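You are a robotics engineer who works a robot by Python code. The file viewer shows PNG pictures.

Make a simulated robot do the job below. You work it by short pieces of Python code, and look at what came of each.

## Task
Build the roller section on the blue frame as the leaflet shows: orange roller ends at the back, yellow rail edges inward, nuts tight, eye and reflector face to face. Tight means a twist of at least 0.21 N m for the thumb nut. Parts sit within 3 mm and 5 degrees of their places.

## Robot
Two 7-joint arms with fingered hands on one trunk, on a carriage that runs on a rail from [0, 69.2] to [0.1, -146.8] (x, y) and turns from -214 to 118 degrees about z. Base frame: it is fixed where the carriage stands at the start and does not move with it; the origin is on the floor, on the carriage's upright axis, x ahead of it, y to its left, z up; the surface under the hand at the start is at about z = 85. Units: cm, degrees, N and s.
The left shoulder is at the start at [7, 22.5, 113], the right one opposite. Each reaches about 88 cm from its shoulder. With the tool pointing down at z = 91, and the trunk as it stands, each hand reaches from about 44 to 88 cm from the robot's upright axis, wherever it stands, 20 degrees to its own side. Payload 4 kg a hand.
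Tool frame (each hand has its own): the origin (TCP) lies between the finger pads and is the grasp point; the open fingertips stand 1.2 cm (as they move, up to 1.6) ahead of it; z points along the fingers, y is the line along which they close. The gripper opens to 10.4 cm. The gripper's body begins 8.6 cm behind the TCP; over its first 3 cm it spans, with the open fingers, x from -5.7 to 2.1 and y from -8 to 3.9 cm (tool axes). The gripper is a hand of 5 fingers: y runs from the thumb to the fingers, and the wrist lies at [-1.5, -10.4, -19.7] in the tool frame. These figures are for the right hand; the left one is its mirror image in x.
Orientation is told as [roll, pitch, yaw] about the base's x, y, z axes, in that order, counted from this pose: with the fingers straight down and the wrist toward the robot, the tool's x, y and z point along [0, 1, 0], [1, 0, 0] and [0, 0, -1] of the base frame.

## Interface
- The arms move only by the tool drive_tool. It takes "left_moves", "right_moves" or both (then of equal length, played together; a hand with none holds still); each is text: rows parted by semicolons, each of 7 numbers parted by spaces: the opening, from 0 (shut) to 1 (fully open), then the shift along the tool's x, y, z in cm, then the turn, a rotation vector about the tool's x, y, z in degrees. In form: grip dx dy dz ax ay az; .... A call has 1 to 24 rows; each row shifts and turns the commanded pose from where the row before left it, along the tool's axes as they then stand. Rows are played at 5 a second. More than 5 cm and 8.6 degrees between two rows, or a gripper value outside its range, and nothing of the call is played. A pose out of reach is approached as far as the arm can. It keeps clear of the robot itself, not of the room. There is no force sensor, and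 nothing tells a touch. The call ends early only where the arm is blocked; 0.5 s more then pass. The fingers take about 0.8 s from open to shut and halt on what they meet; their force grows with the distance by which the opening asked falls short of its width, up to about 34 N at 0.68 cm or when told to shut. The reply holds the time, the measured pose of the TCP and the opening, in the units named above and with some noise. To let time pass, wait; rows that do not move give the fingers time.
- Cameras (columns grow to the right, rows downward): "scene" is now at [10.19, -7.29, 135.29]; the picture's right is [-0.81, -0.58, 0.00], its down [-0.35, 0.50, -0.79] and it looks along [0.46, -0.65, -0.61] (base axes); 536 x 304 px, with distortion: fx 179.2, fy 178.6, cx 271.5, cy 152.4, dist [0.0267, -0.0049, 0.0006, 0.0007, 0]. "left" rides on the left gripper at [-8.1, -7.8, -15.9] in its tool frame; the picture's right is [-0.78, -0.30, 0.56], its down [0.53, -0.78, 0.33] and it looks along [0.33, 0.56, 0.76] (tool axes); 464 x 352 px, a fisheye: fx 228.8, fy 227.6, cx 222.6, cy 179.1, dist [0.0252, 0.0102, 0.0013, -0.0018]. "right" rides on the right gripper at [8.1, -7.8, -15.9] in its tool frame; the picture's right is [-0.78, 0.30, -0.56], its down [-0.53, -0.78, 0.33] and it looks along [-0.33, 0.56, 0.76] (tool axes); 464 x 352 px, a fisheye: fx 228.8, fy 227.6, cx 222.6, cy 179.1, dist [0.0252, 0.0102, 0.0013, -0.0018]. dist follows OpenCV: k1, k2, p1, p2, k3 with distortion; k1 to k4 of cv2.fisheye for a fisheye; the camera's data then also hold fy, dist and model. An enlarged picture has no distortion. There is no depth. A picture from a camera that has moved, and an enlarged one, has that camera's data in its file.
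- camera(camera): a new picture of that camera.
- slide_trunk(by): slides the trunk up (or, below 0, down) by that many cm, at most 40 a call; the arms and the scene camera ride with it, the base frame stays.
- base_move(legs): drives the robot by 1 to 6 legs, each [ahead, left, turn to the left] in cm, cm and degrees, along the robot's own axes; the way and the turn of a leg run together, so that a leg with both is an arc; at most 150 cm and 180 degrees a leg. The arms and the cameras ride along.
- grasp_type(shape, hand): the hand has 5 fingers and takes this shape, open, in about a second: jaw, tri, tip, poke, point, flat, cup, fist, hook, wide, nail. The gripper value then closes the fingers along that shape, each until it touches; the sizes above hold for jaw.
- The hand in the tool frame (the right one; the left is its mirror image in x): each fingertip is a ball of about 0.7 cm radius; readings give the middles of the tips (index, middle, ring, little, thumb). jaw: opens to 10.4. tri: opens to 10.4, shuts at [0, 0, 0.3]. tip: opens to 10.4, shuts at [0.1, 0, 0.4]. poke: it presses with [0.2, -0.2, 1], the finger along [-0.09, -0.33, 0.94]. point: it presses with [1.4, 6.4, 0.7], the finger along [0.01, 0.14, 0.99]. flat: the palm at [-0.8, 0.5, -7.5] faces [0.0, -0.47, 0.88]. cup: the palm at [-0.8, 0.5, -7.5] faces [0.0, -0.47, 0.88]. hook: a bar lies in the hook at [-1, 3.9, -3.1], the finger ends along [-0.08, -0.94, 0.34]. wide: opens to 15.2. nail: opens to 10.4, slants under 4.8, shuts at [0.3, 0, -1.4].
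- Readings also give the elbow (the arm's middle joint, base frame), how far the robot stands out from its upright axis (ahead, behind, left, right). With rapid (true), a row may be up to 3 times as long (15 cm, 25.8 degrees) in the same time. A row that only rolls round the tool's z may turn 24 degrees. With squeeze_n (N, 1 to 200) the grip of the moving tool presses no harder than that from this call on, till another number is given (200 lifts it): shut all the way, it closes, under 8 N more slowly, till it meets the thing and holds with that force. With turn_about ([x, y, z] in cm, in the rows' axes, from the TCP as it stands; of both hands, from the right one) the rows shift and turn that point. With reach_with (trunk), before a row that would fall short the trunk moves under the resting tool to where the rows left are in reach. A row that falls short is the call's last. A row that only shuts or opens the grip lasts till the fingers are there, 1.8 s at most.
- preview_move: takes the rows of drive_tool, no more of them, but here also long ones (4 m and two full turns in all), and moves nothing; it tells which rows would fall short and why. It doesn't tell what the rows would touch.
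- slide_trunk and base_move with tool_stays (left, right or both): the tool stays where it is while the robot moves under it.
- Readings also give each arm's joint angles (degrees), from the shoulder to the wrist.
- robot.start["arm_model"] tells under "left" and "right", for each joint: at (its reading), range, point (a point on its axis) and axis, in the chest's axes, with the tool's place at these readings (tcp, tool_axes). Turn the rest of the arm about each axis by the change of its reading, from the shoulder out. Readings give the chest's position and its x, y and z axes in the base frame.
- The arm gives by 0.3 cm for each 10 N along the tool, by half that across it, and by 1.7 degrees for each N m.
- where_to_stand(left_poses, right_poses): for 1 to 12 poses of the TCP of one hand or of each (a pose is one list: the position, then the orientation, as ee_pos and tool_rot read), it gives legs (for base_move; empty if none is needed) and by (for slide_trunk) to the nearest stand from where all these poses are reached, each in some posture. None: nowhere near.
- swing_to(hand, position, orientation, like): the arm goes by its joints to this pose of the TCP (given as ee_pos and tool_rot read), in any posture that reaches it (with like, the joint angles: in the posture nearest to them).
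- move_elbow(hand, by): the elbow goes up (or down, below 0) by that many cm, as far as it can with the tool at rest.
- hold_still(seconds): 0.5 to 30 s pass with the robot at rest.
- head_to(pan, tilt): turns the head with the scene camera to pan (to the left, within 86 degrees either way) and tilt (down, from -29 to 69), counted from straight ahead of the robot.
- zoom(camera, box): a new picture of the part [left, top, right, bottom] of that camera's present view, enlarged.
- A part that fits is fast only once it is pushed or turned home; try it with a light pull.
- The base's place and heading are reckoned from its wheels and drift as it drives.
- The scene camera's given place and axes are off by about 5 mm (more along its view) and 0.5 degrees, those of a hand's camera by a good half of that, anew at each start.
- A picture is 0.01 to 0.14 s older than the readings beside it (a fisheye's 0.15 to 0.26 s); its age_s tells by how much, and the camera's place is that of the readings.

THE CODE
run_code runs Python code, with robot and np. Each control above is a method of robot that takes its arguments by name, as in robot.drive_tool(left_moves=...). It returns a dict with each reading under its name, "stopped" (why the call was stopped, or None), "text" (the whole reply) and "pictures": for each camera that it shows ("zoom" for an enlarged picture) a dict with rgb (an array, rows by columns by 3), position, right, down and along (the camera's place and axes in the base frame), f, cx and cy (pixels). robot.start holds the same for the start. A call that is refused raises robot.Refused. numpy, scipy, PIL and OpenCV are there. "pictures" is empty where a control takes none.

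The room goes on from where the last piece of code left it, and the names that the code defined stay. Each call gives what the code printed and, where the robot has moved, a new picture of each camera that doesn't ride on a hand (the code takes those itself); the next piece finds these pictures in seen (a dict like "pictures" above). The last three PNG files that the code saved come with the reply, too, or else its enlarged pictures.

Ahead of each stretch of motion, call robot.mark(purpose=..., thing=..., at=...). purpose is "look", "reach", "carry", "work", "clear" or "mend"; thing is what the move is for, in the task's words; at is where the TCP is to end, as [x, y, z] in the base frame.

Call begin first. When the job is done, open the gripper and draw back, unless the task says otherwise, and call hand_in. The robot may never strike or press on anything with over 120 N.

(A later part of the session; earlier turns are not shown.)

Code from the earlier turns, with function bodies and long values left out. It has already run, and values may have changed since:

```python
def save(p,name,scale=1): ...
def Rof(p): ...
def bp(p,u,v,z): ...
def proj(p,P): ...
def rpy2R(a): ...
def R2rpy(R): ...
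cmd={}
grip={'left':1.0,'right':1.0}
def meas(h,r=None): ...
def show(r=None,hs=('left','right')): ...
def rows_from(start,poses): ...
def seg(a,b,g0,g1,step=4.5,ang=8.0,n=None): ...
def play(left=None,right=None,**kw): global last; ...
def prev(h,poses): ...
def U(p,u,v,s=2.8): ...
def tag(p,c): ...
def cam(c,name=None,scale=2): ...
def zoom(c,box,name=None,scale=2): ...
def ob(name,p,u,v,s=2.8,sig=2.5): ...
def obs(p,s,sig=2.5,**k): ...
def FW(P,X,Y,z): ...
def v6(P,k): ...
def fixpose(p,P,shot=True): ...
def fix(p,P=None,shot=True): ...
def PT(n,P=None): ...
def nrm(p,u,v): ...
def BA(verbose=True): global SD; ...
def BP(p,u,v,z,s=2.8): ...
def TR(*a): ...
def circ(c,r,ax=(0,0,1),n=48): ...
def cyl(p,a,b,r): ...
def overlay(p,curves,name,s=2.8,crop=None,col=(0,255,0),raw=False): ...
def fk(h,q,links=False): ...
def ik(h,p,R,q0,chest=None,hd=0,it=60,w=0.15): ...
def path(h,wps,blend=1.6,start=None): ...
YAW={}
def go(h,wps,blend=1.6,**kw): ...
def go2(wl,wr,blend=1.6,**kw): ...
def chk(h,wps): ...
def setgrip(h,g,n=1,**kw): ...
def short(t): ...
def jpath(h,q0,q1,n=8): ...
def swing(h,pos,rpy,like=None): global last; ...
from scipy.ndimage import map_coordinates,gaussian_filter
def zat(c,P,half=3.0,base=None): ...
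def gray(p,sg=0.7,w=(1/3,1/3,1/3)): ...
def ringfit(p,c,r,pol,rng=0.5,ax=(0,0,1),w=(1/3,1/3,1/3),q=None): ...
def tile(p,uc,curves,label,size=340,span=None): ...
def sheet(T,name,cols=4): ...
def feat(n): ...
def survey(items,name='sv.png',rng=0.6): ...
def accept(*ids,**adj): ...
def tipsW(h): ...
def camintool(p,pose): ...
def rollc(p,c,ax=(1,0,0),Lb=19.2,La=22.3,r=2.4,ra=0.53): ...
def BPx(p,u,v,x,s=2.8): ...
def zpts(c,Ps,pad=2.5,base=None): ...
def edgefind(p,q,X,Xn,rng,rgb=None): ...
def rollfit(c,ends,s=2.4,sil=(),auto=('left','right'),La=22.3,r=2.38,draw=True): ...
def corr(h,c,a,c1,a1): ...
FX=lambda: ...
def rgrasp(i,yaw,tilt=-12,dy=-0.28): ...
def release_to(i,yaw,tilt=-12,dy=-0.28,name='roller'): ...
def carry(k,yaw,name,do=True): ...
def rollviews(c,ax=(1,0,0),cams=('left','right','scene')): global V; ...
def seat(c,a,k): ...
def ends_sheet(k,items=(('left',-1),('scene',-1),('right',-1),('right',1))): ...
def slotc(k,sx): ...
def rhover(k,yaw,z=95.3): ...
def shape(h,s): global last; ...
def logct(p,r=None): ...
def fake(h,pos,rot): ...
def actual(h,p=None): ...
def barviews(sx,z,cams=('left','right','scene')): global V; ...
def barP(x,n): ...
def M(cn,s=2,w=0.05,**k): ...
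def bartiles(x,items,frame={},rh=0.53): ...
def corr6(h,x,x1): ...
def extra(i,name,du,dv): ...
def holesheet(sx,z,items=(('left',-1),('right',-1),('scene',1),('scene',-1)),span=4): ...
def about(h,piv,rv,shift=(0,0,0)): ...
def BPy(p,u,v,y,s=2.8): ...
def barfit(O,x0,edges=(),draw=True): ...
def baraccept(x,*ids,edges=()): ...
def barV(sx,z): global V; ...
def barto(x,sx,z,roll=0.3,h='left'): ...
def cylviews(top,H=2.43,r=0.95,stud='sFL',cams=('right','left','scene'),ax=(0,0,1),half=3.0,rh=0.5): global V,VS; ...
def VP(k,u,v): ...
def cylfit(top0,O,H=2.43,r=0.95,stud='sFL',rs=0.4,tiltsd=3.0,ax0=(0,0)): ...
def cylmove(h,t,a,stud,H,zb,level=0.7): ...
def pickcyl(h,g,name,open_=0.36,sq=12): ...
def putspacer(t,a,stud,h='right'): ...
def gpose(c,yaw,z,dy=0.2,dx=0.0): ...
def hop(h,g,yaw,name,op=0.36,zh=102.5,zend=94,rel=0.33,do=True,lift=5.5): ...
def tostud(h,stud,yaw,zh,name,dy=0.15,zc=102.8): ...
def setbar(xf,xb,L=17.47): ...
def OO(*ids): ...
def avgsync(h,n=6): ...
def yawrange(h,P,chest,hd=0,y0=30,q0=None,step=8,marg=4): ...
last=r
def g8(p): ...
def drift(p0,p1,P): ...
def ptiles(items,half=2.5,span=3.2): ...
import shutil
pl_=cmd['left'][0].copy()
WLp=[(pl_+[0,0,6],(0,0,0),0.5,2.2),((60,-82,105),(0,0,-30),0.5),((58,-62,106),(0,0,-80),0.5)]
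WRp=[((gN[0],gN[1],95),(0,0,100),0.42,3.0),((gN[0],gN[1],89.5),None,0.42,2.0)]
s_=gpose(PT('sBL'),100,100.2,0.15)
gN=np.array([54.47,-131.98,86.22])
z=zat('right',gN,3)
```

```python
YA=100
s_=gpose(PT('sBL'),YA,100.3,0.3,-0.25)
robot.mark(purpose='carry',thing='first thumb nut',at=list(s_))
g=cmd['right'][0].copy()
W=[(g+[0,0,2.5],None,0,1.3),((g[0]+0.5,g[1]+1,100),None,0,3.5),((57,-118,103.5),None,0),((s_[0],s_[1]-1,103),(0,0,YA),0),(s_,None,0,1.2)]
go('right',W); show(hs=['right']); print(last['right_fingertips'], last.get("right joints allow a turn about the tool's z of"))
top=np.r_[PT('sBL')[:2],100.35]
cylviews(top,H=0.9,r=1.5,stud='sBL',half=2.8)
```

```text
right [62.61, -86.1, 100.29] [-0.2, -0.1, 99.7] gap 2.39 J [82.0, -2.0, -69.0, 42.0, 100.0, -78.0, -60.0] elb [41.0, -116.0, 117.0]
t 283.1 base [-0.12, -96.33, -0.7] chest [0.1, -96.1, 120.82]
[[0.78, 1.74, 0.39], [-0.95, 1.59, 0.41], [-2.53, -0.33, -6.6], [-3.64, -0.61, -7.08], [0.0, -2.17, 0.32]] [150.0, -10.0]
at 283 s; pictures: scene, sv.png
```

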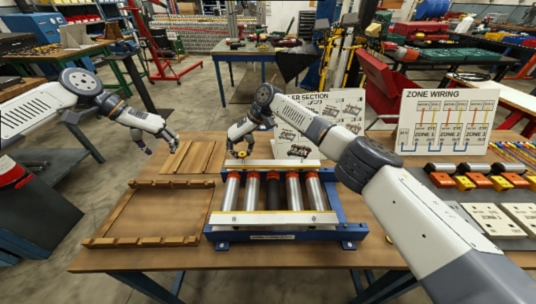

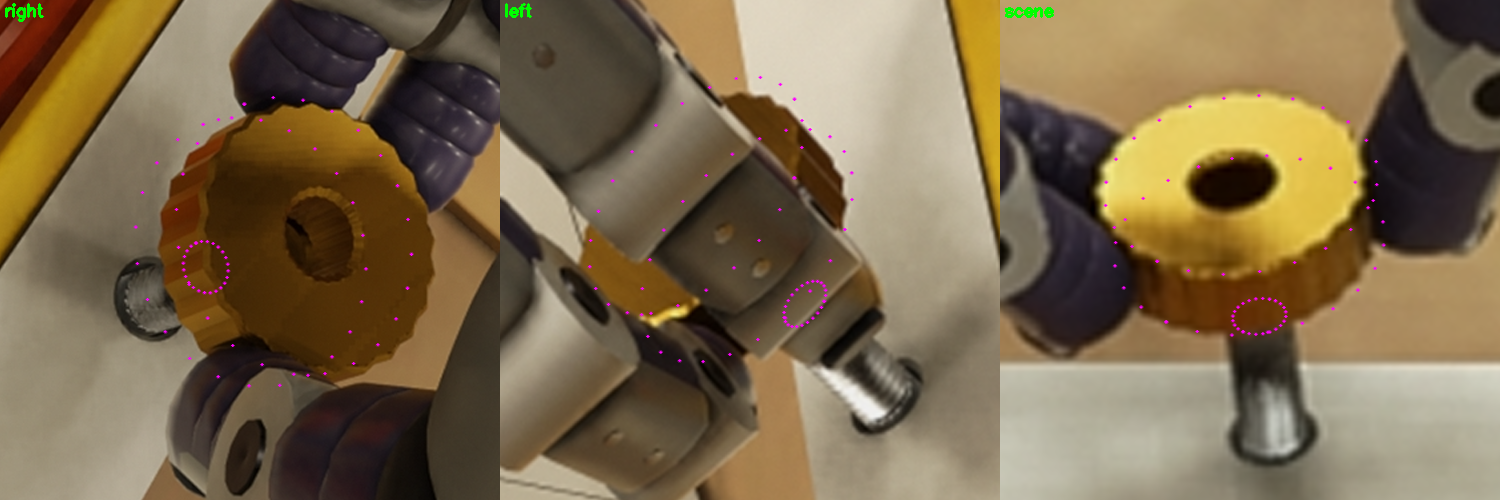

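```python
O=[('c','right',323,234,0),('rim','right',434,240,0.03),('rim','right',295,103,0.03),('rim','right',199,215,0.05),('rim','right',345,377,0.05),('rim','right',161,228,0.9),('ax','right',152,298),
   ('c','scene',1233,181,0),('rim','scene',1097,195,0.03),('rim','scene',1366,172,0.03),('rim','scene',1240,92,0.0),('rim','scene',1225,277,0.05),('rim','scene',1230,334,0.9),('ss','scene',1227,345),('ss','scene',1298,345),('ax','scene',1272,437),
   ('ax','left',884,395),('ss','left',808,365),('ss','left',872,340)]
t,a=cylfit(top,O,H=0.9,r=1.5,stud='sBL')
ap,aR=actual('right'); print('in tool',aR.T@(t-ap), aR.T@a)
```

```text
top [ 62.51 -86.38 100.38] tilt [-0.88 -1.19] +- [0.04 0.03 0.12 1.32 1.93] bottom - stud [0.08 0.11 1.13] max res 1.9
in tool [ 0.2  -0.13 -0.04] [ 0.02 -0.02 -1.  ]
at 283 s; pictures: fit.png
```

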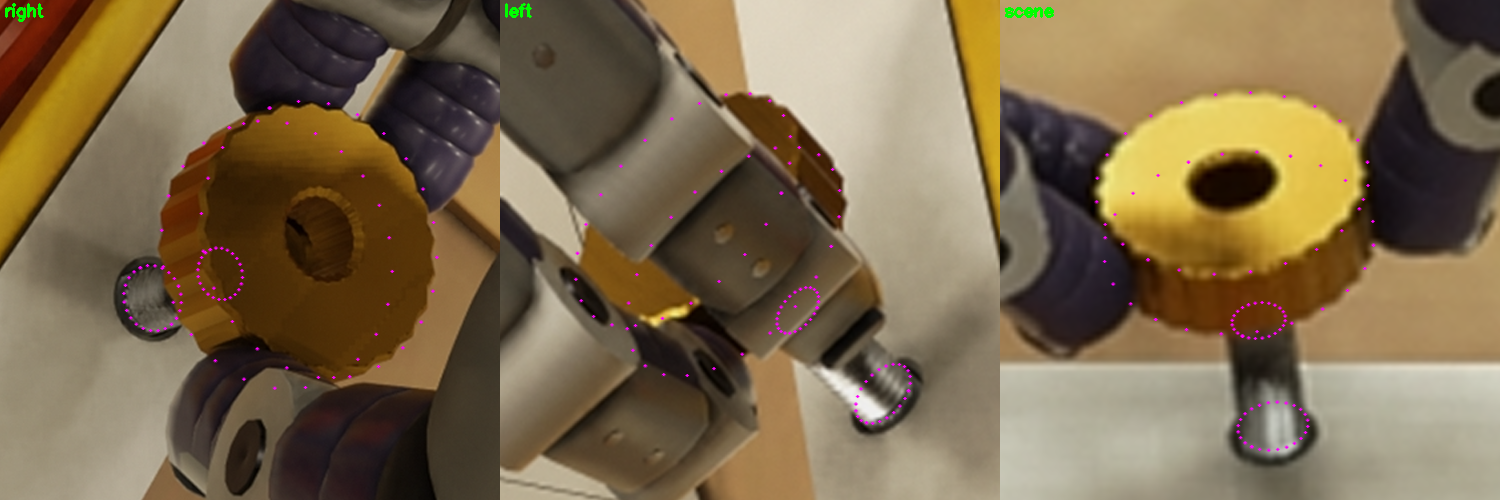

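```python
def nutpose(t,a,stud,ztop,level=0.5): return cylmove('right',t,a,stud,1.3,ztop-1.3,level)
p1,r1=nutpose(t,a,'sBL',99.9); p2,r2=nutpose(t,a,'sBL',99.25)
go('right',[(p1,r1,None,0.3),(p2,r2,None,0.3)],blend=1); show(hs=['right']); print(p2,r2,last['right_fingertips'])
top=np.r_[PT('sBL')[:2],99.3]
cylviews(top,H=0.9,r=1.5,stud='sBL',half=2.8)
```

```text
right [62.52, -86.2, 99.09] [0.6, 0.4, 100.3] gap 2.39 J [83.0, -2.0, -76.0, 41.0, 107.0, -76.0, -62.0] elb [41.0, -116.0, 117.0]
t 284.4 base [-0.12, -96.33, -0.7] chest [0.07, -95.93, 121.08]
[ 62.56 -86.25  99.17] [  0.54   0.51 100.  ] [[0.78, 1.74, 0.39], [-0.95, 1.59, 0.41], [-2.53, -0.33, -6.6], [-3.64, -0.61, -7.08], [-0.1, -2.21, 0.31]]
at 284 s; pictures: scene, sv.png
```

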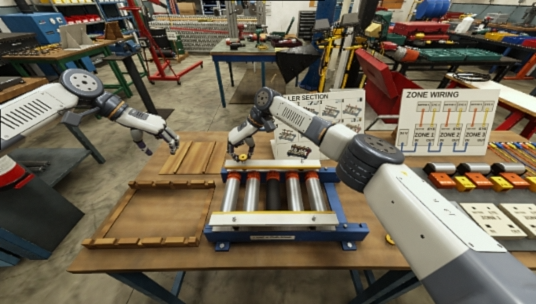

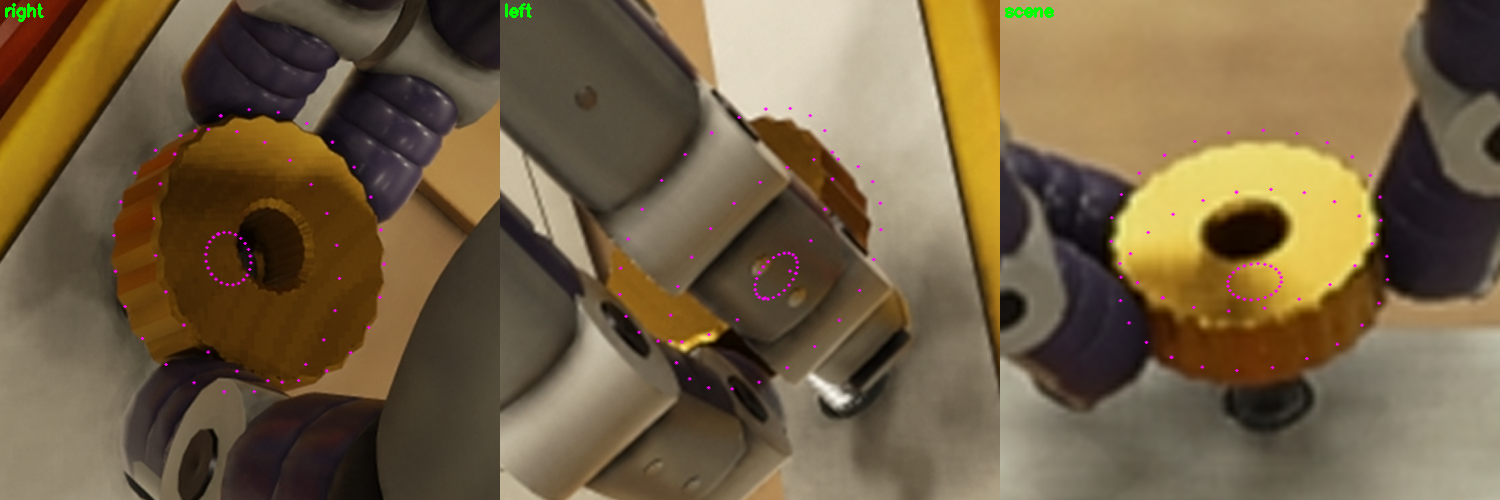

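```python
for dz in (0.4,0.4,0.4):
    p_=cmd['right'][0]-[0,0,dz]
    go('right',[(p_,None,None,0.4)],blend=0.5); lag=meas('right')[0]-p_
    print(p_,lag,actual('right')[0]-p_,last['right_fingertips'])
    if lag[2]>0.12: break
top=np.r_[PT('sBL')[:2],meas('right')[0][2]+0.05]
cylviews(top,H=0.9,r=1.5,stud='sBL',half=2.8)
```

```text
[ 62.56 -86.25  98.77] [-0.11 -0.05 -0.04] [-0.1  -0.12  0.01] [[0.78, 1.74, 0.39], [-0.95, 1.59, 0.41], [-2.53, -0.33, -6.6], [-3.64, -0.61, -7.08], [-0.03, -2.17, 0.26]]
[ 62.56 -86.25  98.37] [-0.09 -0.08  0.1 ] [-0.11 -0.05  0.07] [[0.78, 1.74, 0.39], [-0.95, 1.59, 0.41], [-2.53, -0.33, -6.6], [-3.64, -0.61, -7.08], [0.04, -2.03, 0.27]]
[ 62.56 -86.25  97.97] [-0.17 -0.02  0.53] [-0.11 -0.17  0.51] [[0.92, 1.75, 0.41], [-0.95, 1.59, 0.41], [-2.53, -0.33, -6.6], [-3.64, -0.61, -7.08], [-0.08, -2.1, 0.34]]
at 287 s; pictures: scene, sv.png
```

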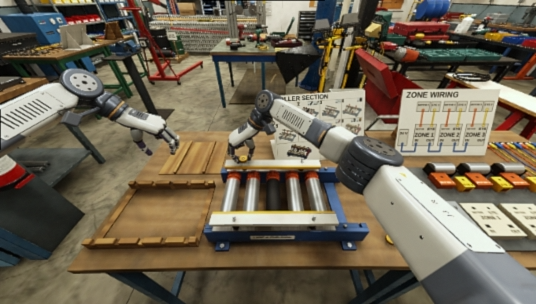

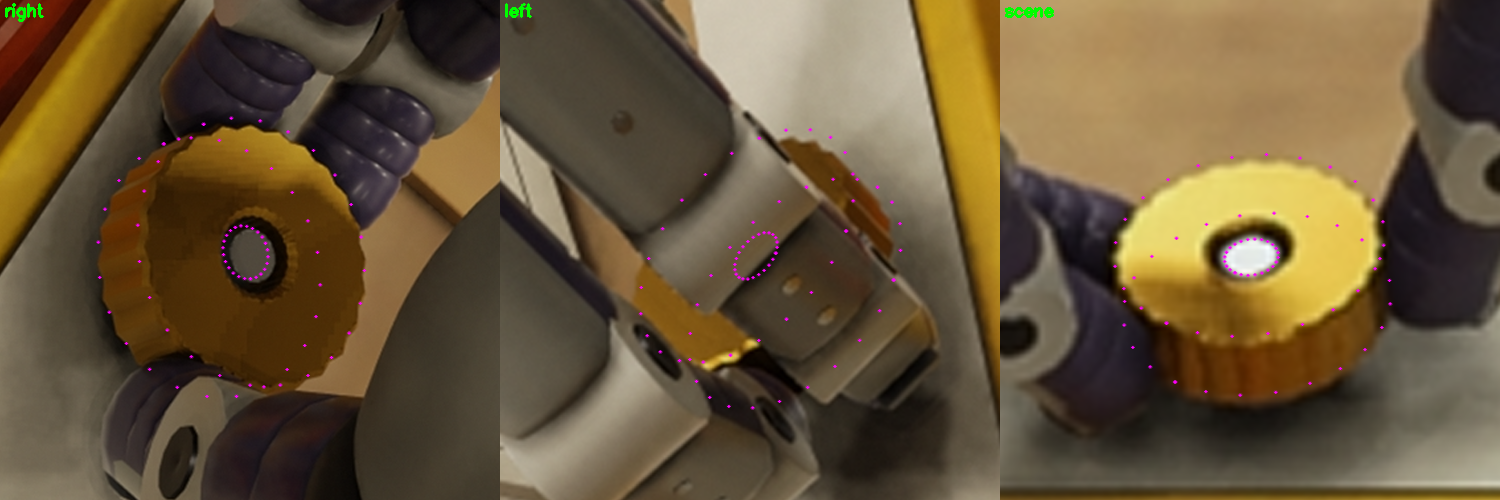

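```python
def nutz(stud,z0,cams=('scene',),show_=True):
    """height of the nut's top face from its outline against the stud tip, by camera"""
    out=[];T=[]
    for c in cams:
        S=PT(stud); p=zat(c,S,2.6)
        if p is None: continue
        q=fix(p); ut,Ct,s1=ringfit(p,S,0.3,1,0.25); px=np.linalg.norm(proj(q,S+Rof(q)[:,0])-proj(q,S))
        T.append(tile(p,ut,[],c,size=450,span=4.5*px)); NUTP[c]=(p,ut,px)
    sheet(T,'sv.png')
NUTP={}
nutz('sBL',98.47,('scene','right')); shutil.copy('sv.png','sv1.png'); N0=dict(NUTP)
robot.mark(purpose='work',thing='first thumb nut',at=[62.45,-86.47,98.3])
Sc=np.array([62.45,-86.47]); off=rpy2R([0,0,100]).T@np.r_[cmd['right'][0][:2]-Sc,0]; print(off)
P=[]
for i,yw_ in enumerate(np.r_[100,np.linspace(100,-40,19)[1:]]):
    R_=rpy2R([0,0,yw_]); P.append((np.r_[Sc,98.3-0.04*i/18]+R_@off,R_,0.0))
print(short(prev('right',P)))
play(right=P); YAW['right']=-40; show(hs=['right']); print(cmd['right'][0],last['right_fingertips'],last.get("right joints allow a turn about the tool's z of"))
nutz('sBL',98.47,('scene','right','left'))
```

```text
[-0.15  0.2   0.  ]
every row is in reach
right [62.54, -86.65, 98.35] [-0.1, -0.1, -40.1] gap 2.1 J [87.0, -11.0, -91.0, 58.0, 52.0, -100.0, 106.0] elb [40.0, -110.0, 119.0]
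t 290.8 base [-0.12, -96.33, -0.7] chest [0.08, -95.92, 120.88]
[ 62.51 -86.71  98.26] [[0.92, 1.59, 0.44], [-0.96, 1.46, 0.31], [-2.53, -0.33, -6.6], [-3.64, -0.61, -7.08], [0.01, -2.21, 0.33]] [20.0, -150.0]
at 291 s; pictures: scene, sv1.png, sv.png
```

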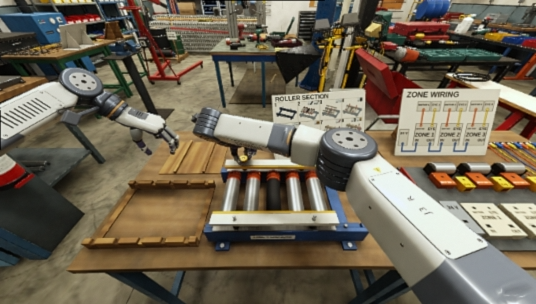

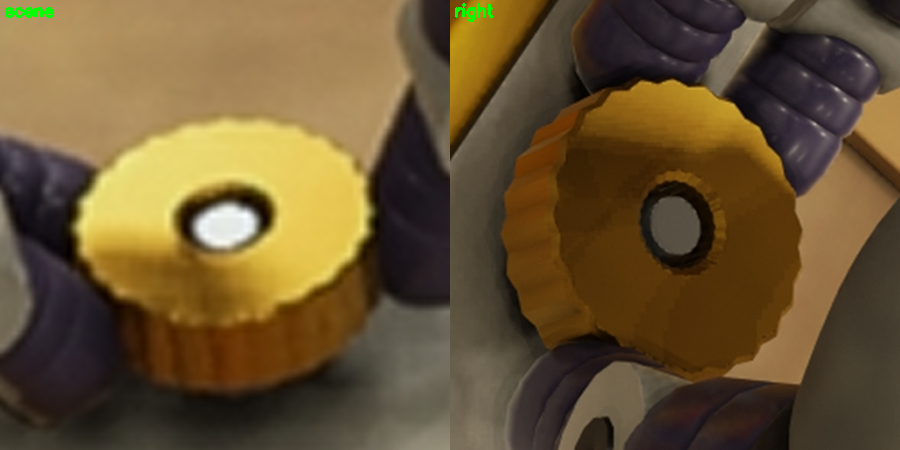

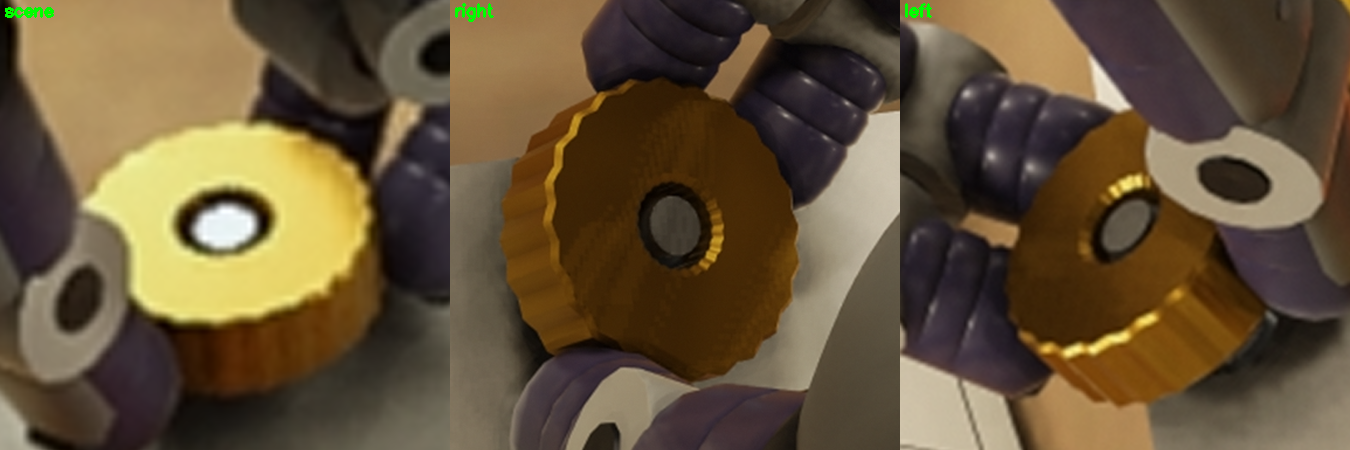

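```python
def roll_rows(y0,y1,g,step):
    n=int(np.ceil(abs(y1-y0)/step-1e-9)); d=(y0-y1)/n
    return ['%.3f 0 0 0 0 0 %.4f'%(g,d)]*n
def stroke(ya,yb,C=None,op=0.37,sq=12,step=20,h='right'):
    """open, swing back to ya (TCP to C), grip, turn clockwise to yb"""
    global last
    p,R=cmd[h]; y=YAW[h]; rows=['%.3f 0 0 0 0 0 0'%op]
    if C is not None:
        y1=y+min(7.5,ya-y); R1=rpy2R([0,0,y1]); rows+=rows_from((p,R),[(np.array(C,float),R1,op)]); p=np.array(C,float); y=y1
    if ya>y+0.01: rows+=roll_rows(y,ya,op,23.5)
    rows+=['0 0 0 0 0 0 0']+roll_rows(ya,yb,0,step)
    t0=last['time']
    for i in range(0,len(rows),24):
        last=robot.drive_tool(**{h+'_moves':'; '.join(rows[i:i+24])},squeeze_n=sq)
        if last['stopped']: break
    cmd[h]=(p,rpy2R([0,0,yb])); YAW[h]=yb; grip[h]=0.0
    if last['stopped']: print('STOPPED',last['stopped']); print(last['text']); return False
    print('dt %.1f'%(last['time']-t0),'lag',np.round(meas(h)[0]-p,2),'rot',last[h+'_tool_rot'],'gap',last[h+'_finger_gap'],np.array(last[h+'_fingertips'])[[0,1,4]].tolist(),last.get(h+" joints allow a turn about the tool's z of"),np.round(last[h+'_joint angles']))
    return True
stroke(102,-50,C=(62.43,-86.46,98.38))
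nutz('sBL',98.47,('scene','right','left'))
```

```text
dt 5.9 lag [-0.17  0.05 -0.09] rot [0.1, -0.2, -50.3] gap 2.41 [[0.89, 1.82, 0.21], [-0.87, 1.77, 0.36], [0.07, -1.86, 0.28]] [10.0, -160.0] [  88.  -16.  -92.   49.   55. -103.  112.]
at 297 s; pictures: scene, sv.png
```

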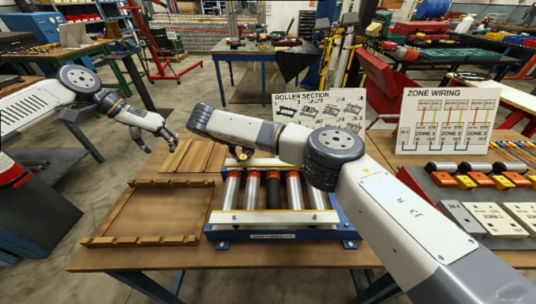

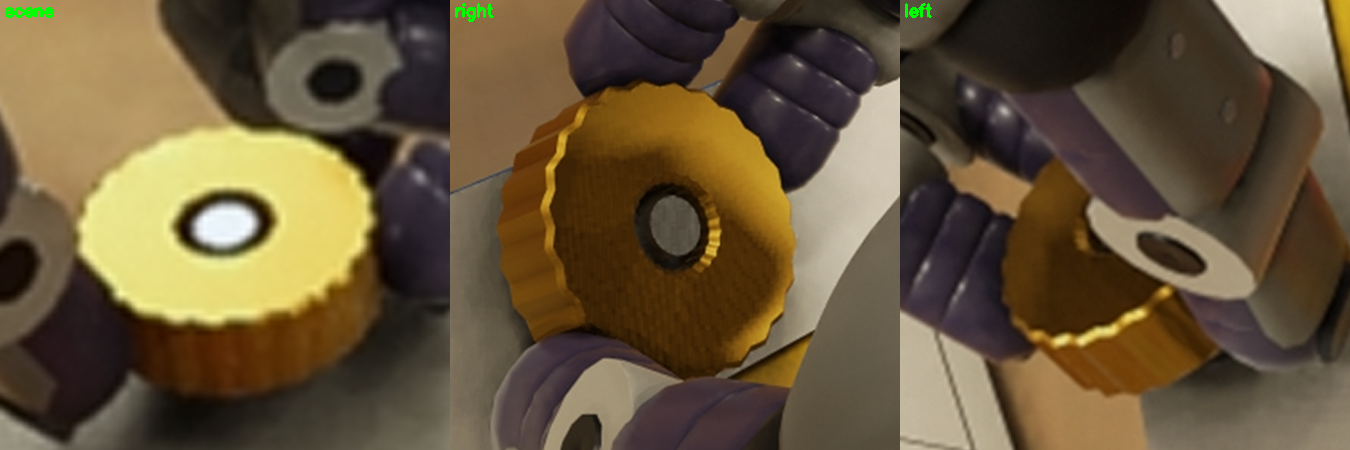

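```python
def nuth(p,stud,z0,draw=False):
    S=PT(stud); q=fix(p); ut,Ct,s1=ringfit(p,S,0.3,1,0.25); St=bp(q,*ut,S[2])
    rgb=p['rgb'].astype(float); yel=gaussian_filter(rgb[...,0]+0.3*rgb[...,1]-1.3*rgb[...,2],1.0)
    best=[]
    for z in np.arange(z0-0.3,z0+0.3,0.005):
        c=np.r_[St[:2],z]; A=proj(q,circ(c,1.40,n=90)); B=proj(q,circ(c,1.55,n=90))
        f=lambda X: map_coordinates(yel,[X[:,1],X[:,0]],order=1,mode='nearest')
        d=f(A)-f(B); best.append((np.mean(np.sign(d)*np.sqrt(np.abs(d))),z))
    b=np.array(best); w=np.clip(b[:,0]-(b[:,0].max()-0.08*abs(b[:,0].max())),0,None); z=(w*b[:,1]).sum()/w.sum()
    px=np.linalg.norm(proj(q,S+Rof(q)[:,0])-proj(q,S))
    return z,tile(p,ut,[Ct,proj(q,circ(np.r_[St[:2],z],1.47,n=90))],'%s %.2f'%(p['cam'],z),size=450,span=4.5*px)
def nutz(stud,z0,cams=('scene','right')):
    T=[];Z=[]
    for c in cams:
        p=zat(c,PT(stud),2.6)
        if p is None: continue
        z,t_=nuth(p,stud,z0); T.append(t_); Z.append(round(z,3)); NUTP[c]=p
    sheet(T,'sv.png'); print('nut top',dict(zip(cams,Z))); return Z
print([round(nuth(N0[c][0],'sBL',98.45)[0],3) for c in('scene','right')])
nutz('sBL',98.35)
```

```text
[np.float64(98.441), np.float64(98.478)]
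nut top {'scene': np.float64(98.368), 'right': np.float64(98.279)}
at 297 s; pictures: sv.png
```

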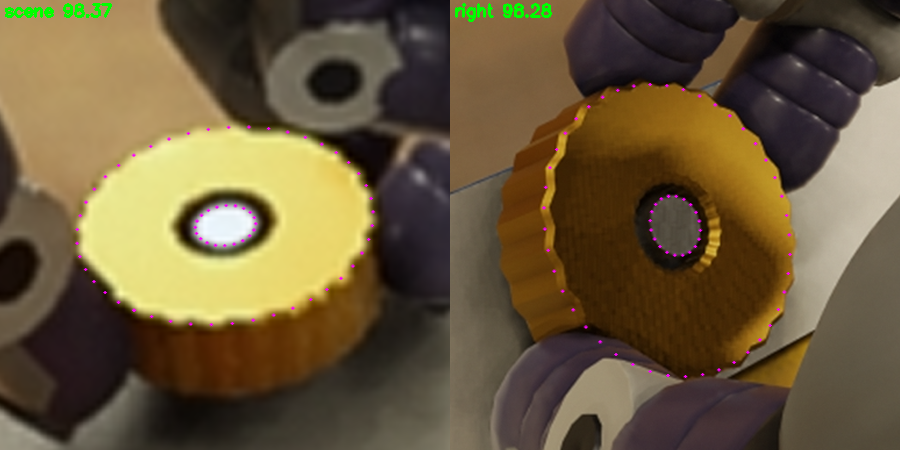

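```python
OFFN=np.array([0.08,-0.15,0])
def stroke(ya,yb,C=None,op=0.37,sq=12,step=20,h='right',regrip=True):
    """open, swing back to ya (nut point to C), grip, turn clockwise to yb; all about the nut's axis"""
    global last
    p,R=cmd[h]; y=YAW[h]; c=p+R@OFFN; rows=[]
    if regrip:
        rows=['%.3f 0 0 0 0 0 0'%op]
        if C is not None and np.abs(np.array(C)-c).max()>0.01:
            y1=y+min(7.5,ya-y); rows+=rows_from((c,R),[(np.array(C,float),rpy2R([0,0,y1]),op)]); c=np.array(C,float); y=y1
        if ya>y+0.01: rows+=roll_rows(y,ya,op,23.5)
    else: ya=y
    rows+=['0 0 0 0 0 0 0']+roll_rows(ya,yb,0,step)
    t0=last['time']
    for i in range(0,len(rows),24):
        last=robot.drive_tool(**{h+'_moves':'; '.join(rows[i:i+24])},squeeze_n=sq,turn_about=[float(v) for v in OFFN])
        if last['stopped']: break
    R=rpy2R([0,0,yb]); p=c-R@OFFN; cmd[h]=(p,R); YAW[h]=yb; grip[h]=0.0
    if last['stopped']: print('STOPPED',last['stopped']); print(last['text']); return False
    print('dt %.1f'%(last['time']-t0),'lag',np.round(meas(h)[0]-p,2),'rot',last[h+'_tool_rot'],'gap',last[h+'_finger_gap'],np.array(last[h+'_fingertips'])[[0,1,4]].tolist(),last.get(h+" joints allow a turn about the tool's z of"),np.round(last[h+'_joint angles']))
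    return True
try:
    stroke(102,-50,C=(62.45,-86.46,98.36))
except robot.Refused as e: print('refused',e)
nutz('sBL',98.3)
```

```text
dt 6.1 lag [ 0.02 -0.   -0.09] rot [0.2, -0.1, -50.3] gap 2.21 [[0.89, 1.67, 0.41], [-0.78, 1.48, 0.31], [0.07, -2.24, 0.26]] [10.0, -160.0] [  89.  -16.  -93.   50.   57. -103.  112.]
nut top {'scene': np.float64(98.339), 'right': np.float64(98.246)}
at 303 s; pictures: scene, sv.png
```

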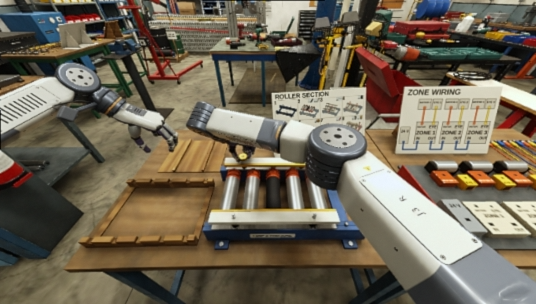

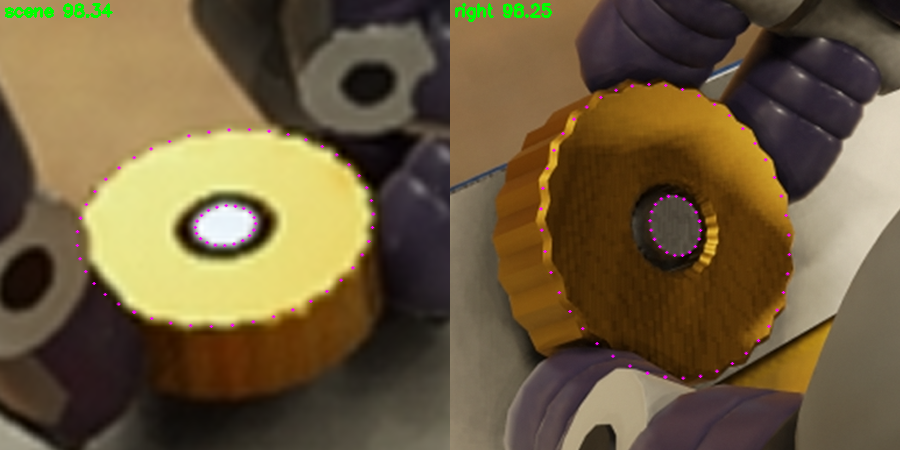

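```python
zc=98.36
for i in range(3):
    zc-=0.05
    if not stroke(102,-50,C=(62.45,-86.46,zc)): break
    nutz('sBL',zc-0.05)
print(last['chest position'])
```

```text
dt 5.7 lag [-0.06  0.06  0.08] rot [0.2, -0.1, -50.3] gap 1.98 [[0.89, 1.67, 0.41], [-0.88, 1.57, 0.47], [-0.06, -2.14, 0.29]] [10.0, -160.0] [  89.  -16.  -92.   49.   56. -103.  112.]
nut top {'scene': np.float64(98.31), 'right': np.float64(98.168)}
dt 5.9 lag [-0.14  0.03  0.07] rot [0.3, -0.3, -49.7] gap 2.27 [[0.91, 1.71, 0.36], [-1.02, 1.52, 0.27], [-0.28, -2.07, 0.23]] [10.0, -160.0] [  88.  -16.  -92.   50.   55. -103.  112.]
nut top {'scene': np.float64(98.281), 'right': np.float64(98.123)}
dt 6.2 lag [-0.08  0.07  0.08] rot [0.0, -0.2, -50.4] gap 2.29 [[0.91, 1.71, 0.36], [-0.78, 1.68, 0.17], [-0.12, -2.06, 0.28]] [10.0, -160.0] [  90.  -16.  -94.   50.   58. -103.  112.]
nut top {'scene': np.float64(98.24), 'right': np.float64(98.057)}
[0.2, -95.9, 119.58]
at 321 s; pictures: scene, sv.png
```

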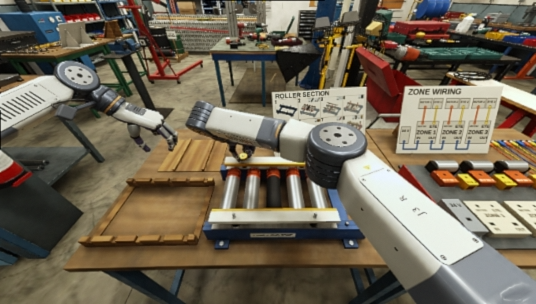

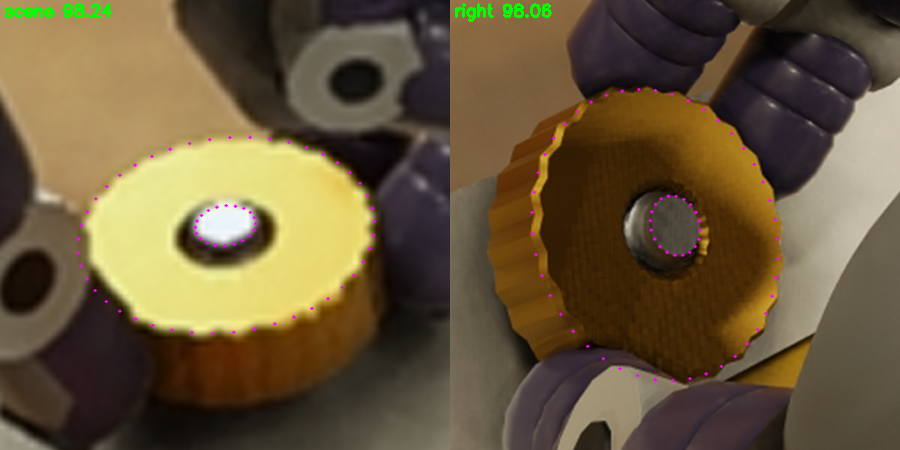

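```python
for i in range(2):
    zc-=0.05
    if not stroke(102,-50,C=(62.45,-86.46,zc)): break
    nutz('sBL',zc-0.05)
p=zat('left',PT('sBL')-[0,0,1],3); save(p,'z1.png',2)
```

```text
dt 5.7 lag [-0.08  0.12  0.09] rot [0.3, -0.1, -50.3] gap 2.06 [[0.91, 1.71, 0.36], [-0.9, 1.66, 0.33], [-0.01, -2.07, 0.33]] [10.0, -160.0] [  89.  -16.  -92.   50.   56. -103.  112.]
nut top {'scene': np.float64(98.165), 'right': np.float64(98.016)}
dt 6.1 lag [0.06 0.05 0.03] rot [0.2, 0.0, -50.3] gap 2.18 [[0.85, 1.7, 0.4], [-0.89, 1.55, 0.3], [0.03, -2.16, 0.35]] [10.0, -160.0] [  88.  -16.  -91.   50.   55. -103.  112.]
nut top {'scene': np.float64(98.099), 'right': np.float64(98.353)}
at 332 s; pictures: scene, sv.png, z1.png
```

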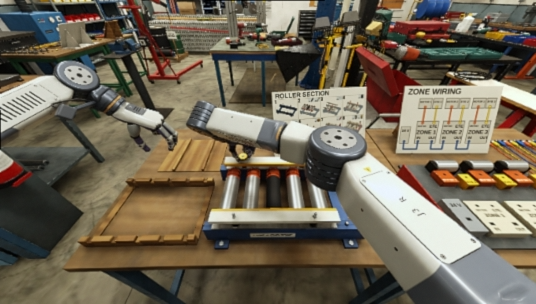

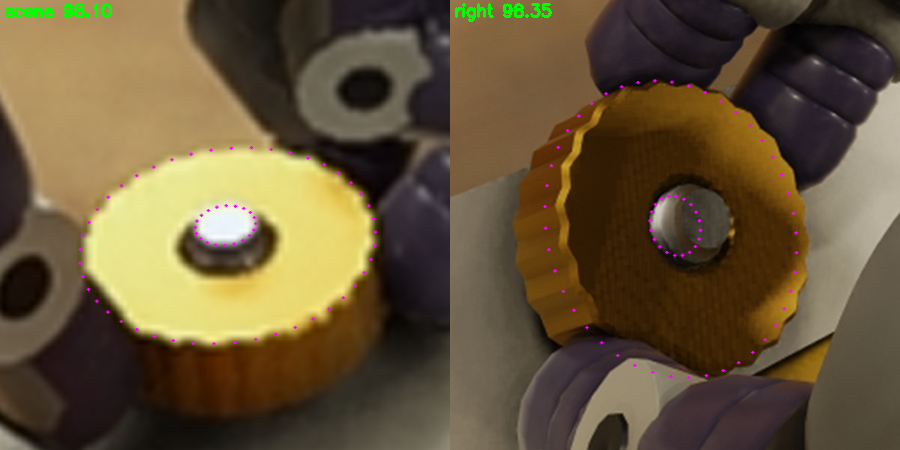

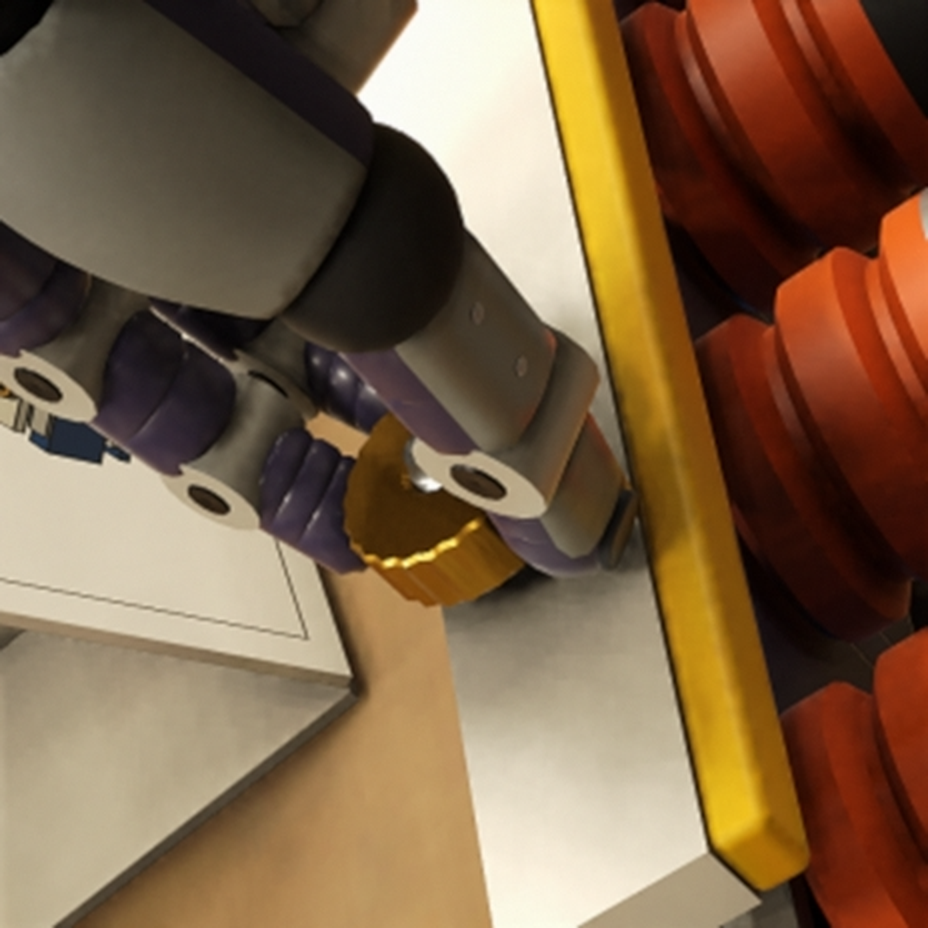

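```python
for i in range(2):
    zc-=0.05
    if not stroke(102,-50,C=(62.45,-86.46,zc)): break
    nutz('sBL',zc-0.05,('scene',))
    if last['right_tool_rot'][2]>-49.6: break
p=zat('left',PT('sBL')-[0,0,1],3); save(p,'z1.png',2)
```

```text
dt 6.1 lag [-0.07  0.17  0.07] rot [0.1, -0.1, -50.4] gap 2.13 [[0.87, 1.7, 0.42], [-0.9, 1.75, 0.28], [-0.06, -2.04, 0.35]] [10.0, -160.0] [  90.  -16.  -92.   50.   58. -103.  112.]
nut top {'scene': np.float64(98.057)}
dt 6.1 lag [-0.08  0.18  0.09] rot [0.3, -0.3, -50.2] gap 2.19 [[0.87, 1.7, 0.42], [-0.9, 1.75, 0.28], [-0.22, -2.07, 0.35]] [10.0, -160.0] [  90.  -16.  -92.   50.   56. -104.  112.]
nut top {'scene': np.float64(98.006)}
at 345 s; pictures: scene, sv.png, z1.png
```

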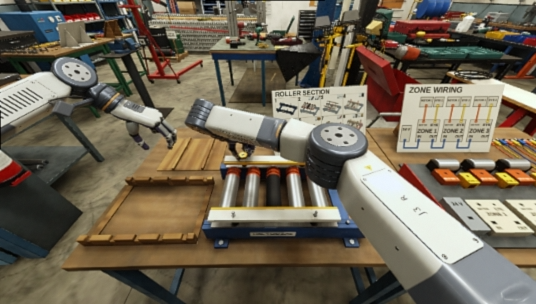

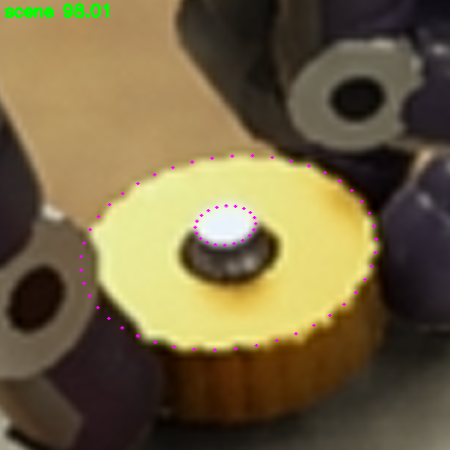

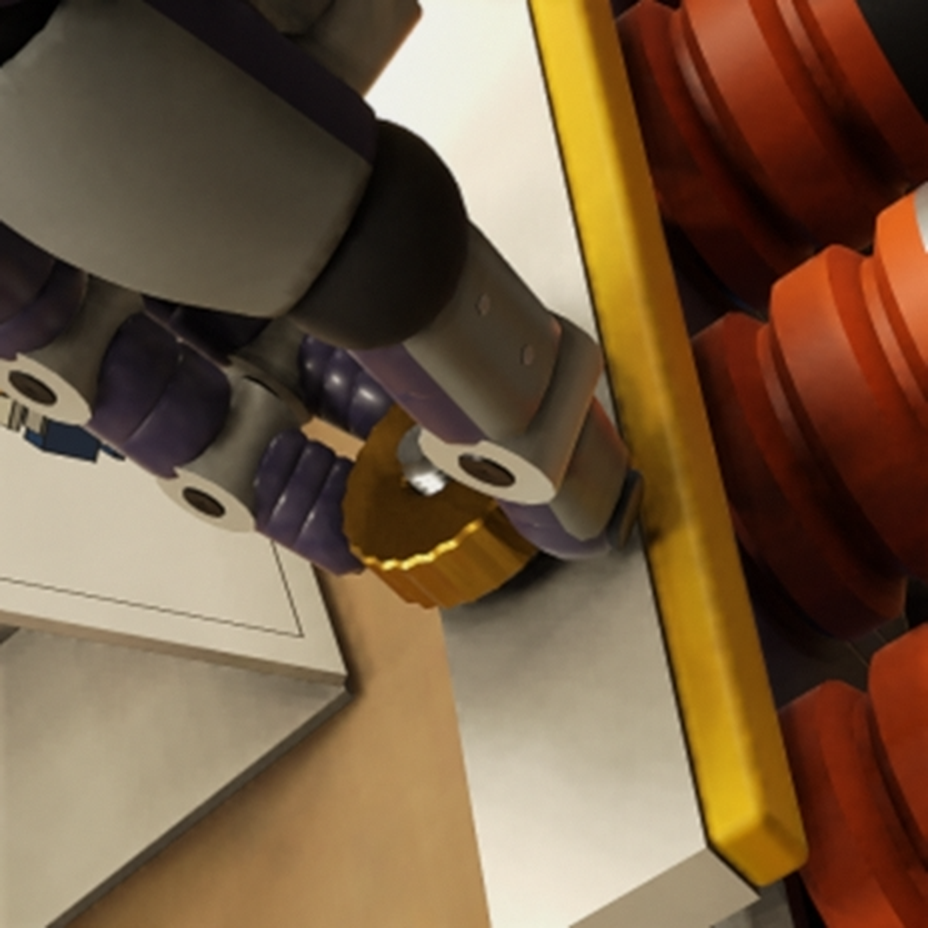

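```python
zc-=0.04
stroke(102,-50,C=(62.45,-86.46,zc))
nutz('sBL',zc-0.05,('scene',))
p=zat('left',PT('sBL')-[0,0,1],3); save(p,'z1.png',2); print(last['chest position'])
```

```text
dt 5.9 lag [ 0.14 -0.83  0.05] rot [0.5, -0.3, -50.2] gap 0.71 [[0.88, 1.06, 0.38], [-0.86, 0.8, 0.16], [-1.23, -0.3, -0.18]] [10.0, -160.0] [  91.  -15.  -95.   51.   60. -102.  113.]
nut top {'scene': np.float64(97.882)}
[0.03, -96.25, 118.93]
at 350 s; pictures: scene, sv.png, z1.png
```

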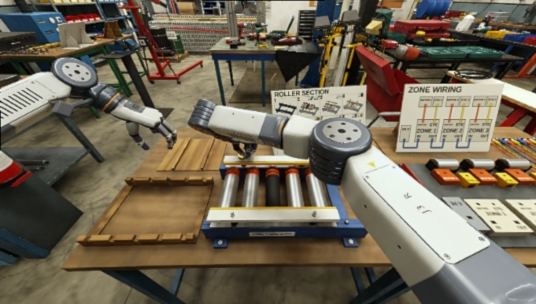

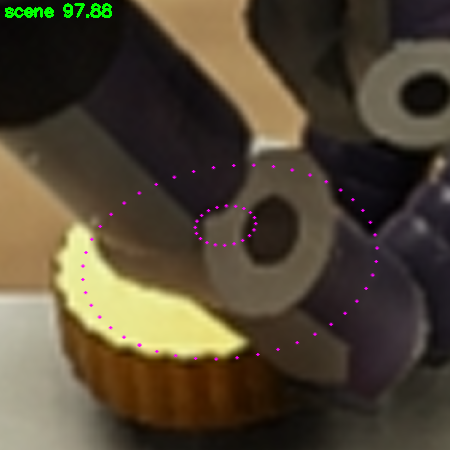

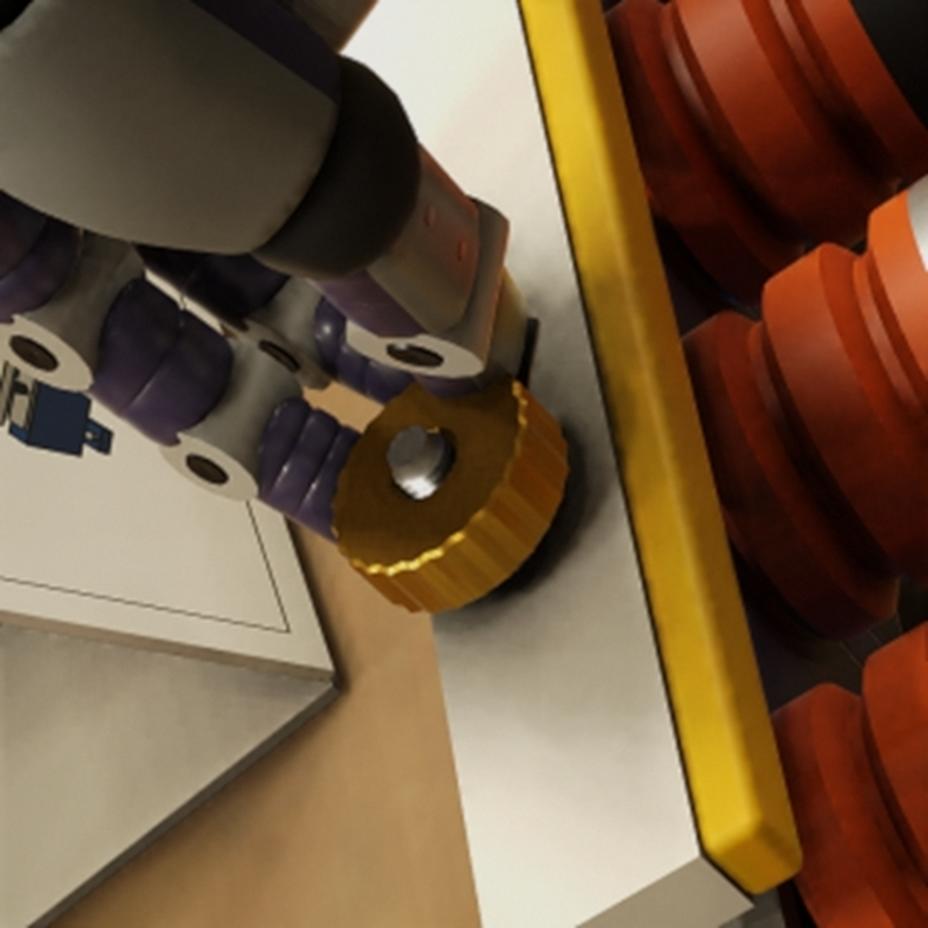

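```python
def rolls(dy,g,step=20,sq=None,h='right',pre=None,post=None):
    global last
    p,R=cmd[h]; c=p+R@OFFN; y=YAW[h]; rows=([] if pre is None else ['%.3f 0 0 0 0 0 0'%pre])+(roll_rows(y,y+dy,g,step) if dy else [])+([] if post is None else ['%.3f 0 0 0 0 0 0'%post])
    kw={} if sq is None else dict(squeeze_n=sq)
    last=robot.drive_tool(**{h+'_moves':'; '.join(rows)},turn_about=[float(v) for v in OFFN],**kw)
    R=rpy2R([0,0,y+dy]); cmd[h]=(c-R@OFFN,R); YAW[h]=y+dy; grip[h]=g if post is None else post
    if last['stopped']: print('STOPPED',last['stopped'])
def st(h='right'):
    a=actual(h); print('yaw',YAW[h],'lag',np.round(meas(h)[0]-cmd[h][0],2),np.round(a[0]-cmd[h][0],2),'rot',np.round(np.array(last[h+'_tool_rot'])-[0,0,YAW[h]],2),np.round(R2rpy(a[1])-[0,0,YAW[h]],2),'gap',last[h+'_finger_gap'],np.array(last[h+'_fingertips'])[[0,1,4]].tolist())
KN=[]
def knurl(stud,c='left',z=97.95):
    p=zat(c,np.r_[PT(stud)[:2],z],2.2); KN.append(p); return p
st(); knurl('sBL')
rolls(20,0.37,pre=0.37); st(); knurl('sBL'); REF=cam('right')
rolls(0,0,post=0,sq=25); st(); knurl('sBL'); G0=cam('right')
def ksheet(ids,stud,z=97.95):
    T=[]
    for i in ids:
        p=KN[i]; q=fix(p); X=np.r_[PT(stud)[:2],z]; px=np.linalg.norm(proj(q,X+Rof(q)[:,0])-proj(q,X)); T.append(tile(p,proj(q,X)[0],[],str(i),size=450,span=4.5*px))
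    sheet(T,'sv.png')
ksheet([0,1,2],'sBL')
```

```text
yaw -50 lag [ 0.14 -0.83  0.05] [ 0.29 -0.67  0.05] rot [ 0.5 -0.3 -0.2] [ 0.56 -0.33 -0.15] gap 0.71 [[0.88, 1.06, 0.38], [-0.86, 0.8, 0.16], [-1.23, -0.3, -0.18]]
yaw -30 lag [-0.05 -0.21  0.17] [-0.09 -0.24  0.07] rot [ 0.3 -0.3  0. ] [ 0.26 -0.37 -0.19] gap 4.02 [[0.95, 2.54, 0.45], [-0.93, 2.6, 0.48], [0.17, -2.91, 0.36]]
yaw -30 lag [-0.15  0.02 -0.04] [0.01 0.01 0.03] rot [ 0.  -0.2 -0.2] [ 0.12 -0.08 -0.14] gap 2.08 [[0.91, 1.68, 0.47], [-0.89, 1.61, 0.48], [-0.13, -2.04, 0.32]]
at 354 s; pictures: scene, sv.png
```

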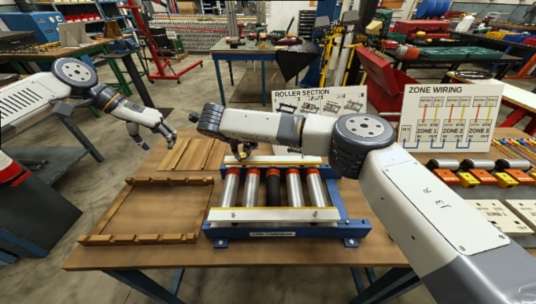

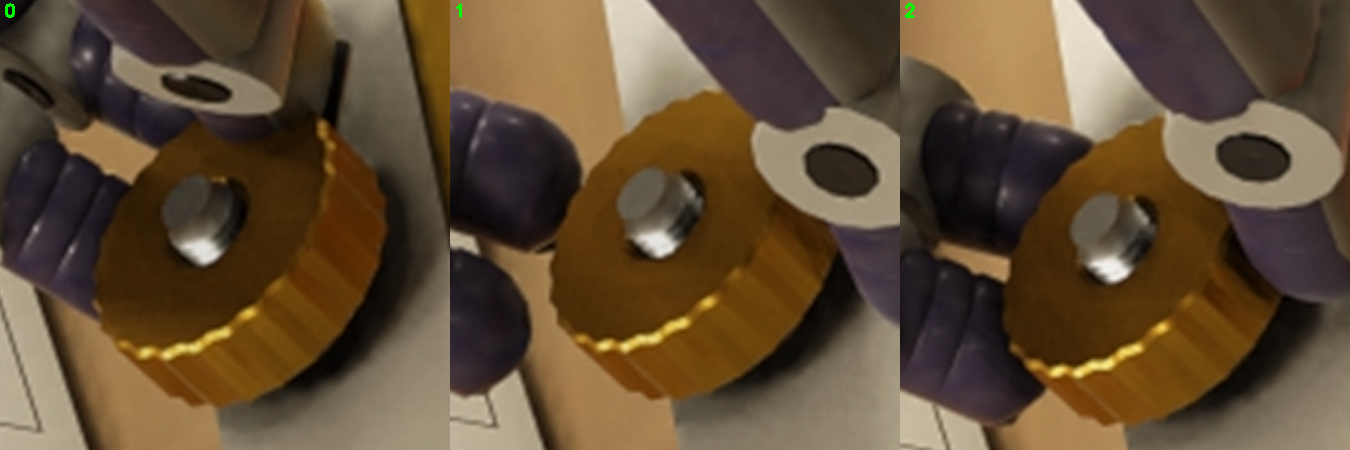

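```python
GG=[G0]
for d in (-8,-6):
    rolls(d,0,step=4,sq=25); st(); knurl('sBL'); GG.append(cam('right'))
ksheet([2,3,4],'sBL')
```

```text
yaw -38 lag [-0.22  0.07  0.04] [-0.05  0.05  0.06] rot [0.3 0.  0.1] [ 0.21 -0.09  0.06] gap 1.79 [[1.02, 1.62, 0.58], [-0.86, 1.51, 0.29], [-0.42, -1.9, 0.29]]
yaw -44 lag [-0.   -0.07  0.07] [ 0.07 -0.04  0.11] rot [0.3 0.  0.1] [ 0.13 -0.02  0.07] gap 1.59 [[1.07, 1.59, 0.42], [-0.86, 1.51, 0.29], [-0.5, -1.99, 0.34]]
at 355 s; pictures: scene, sv.png
```

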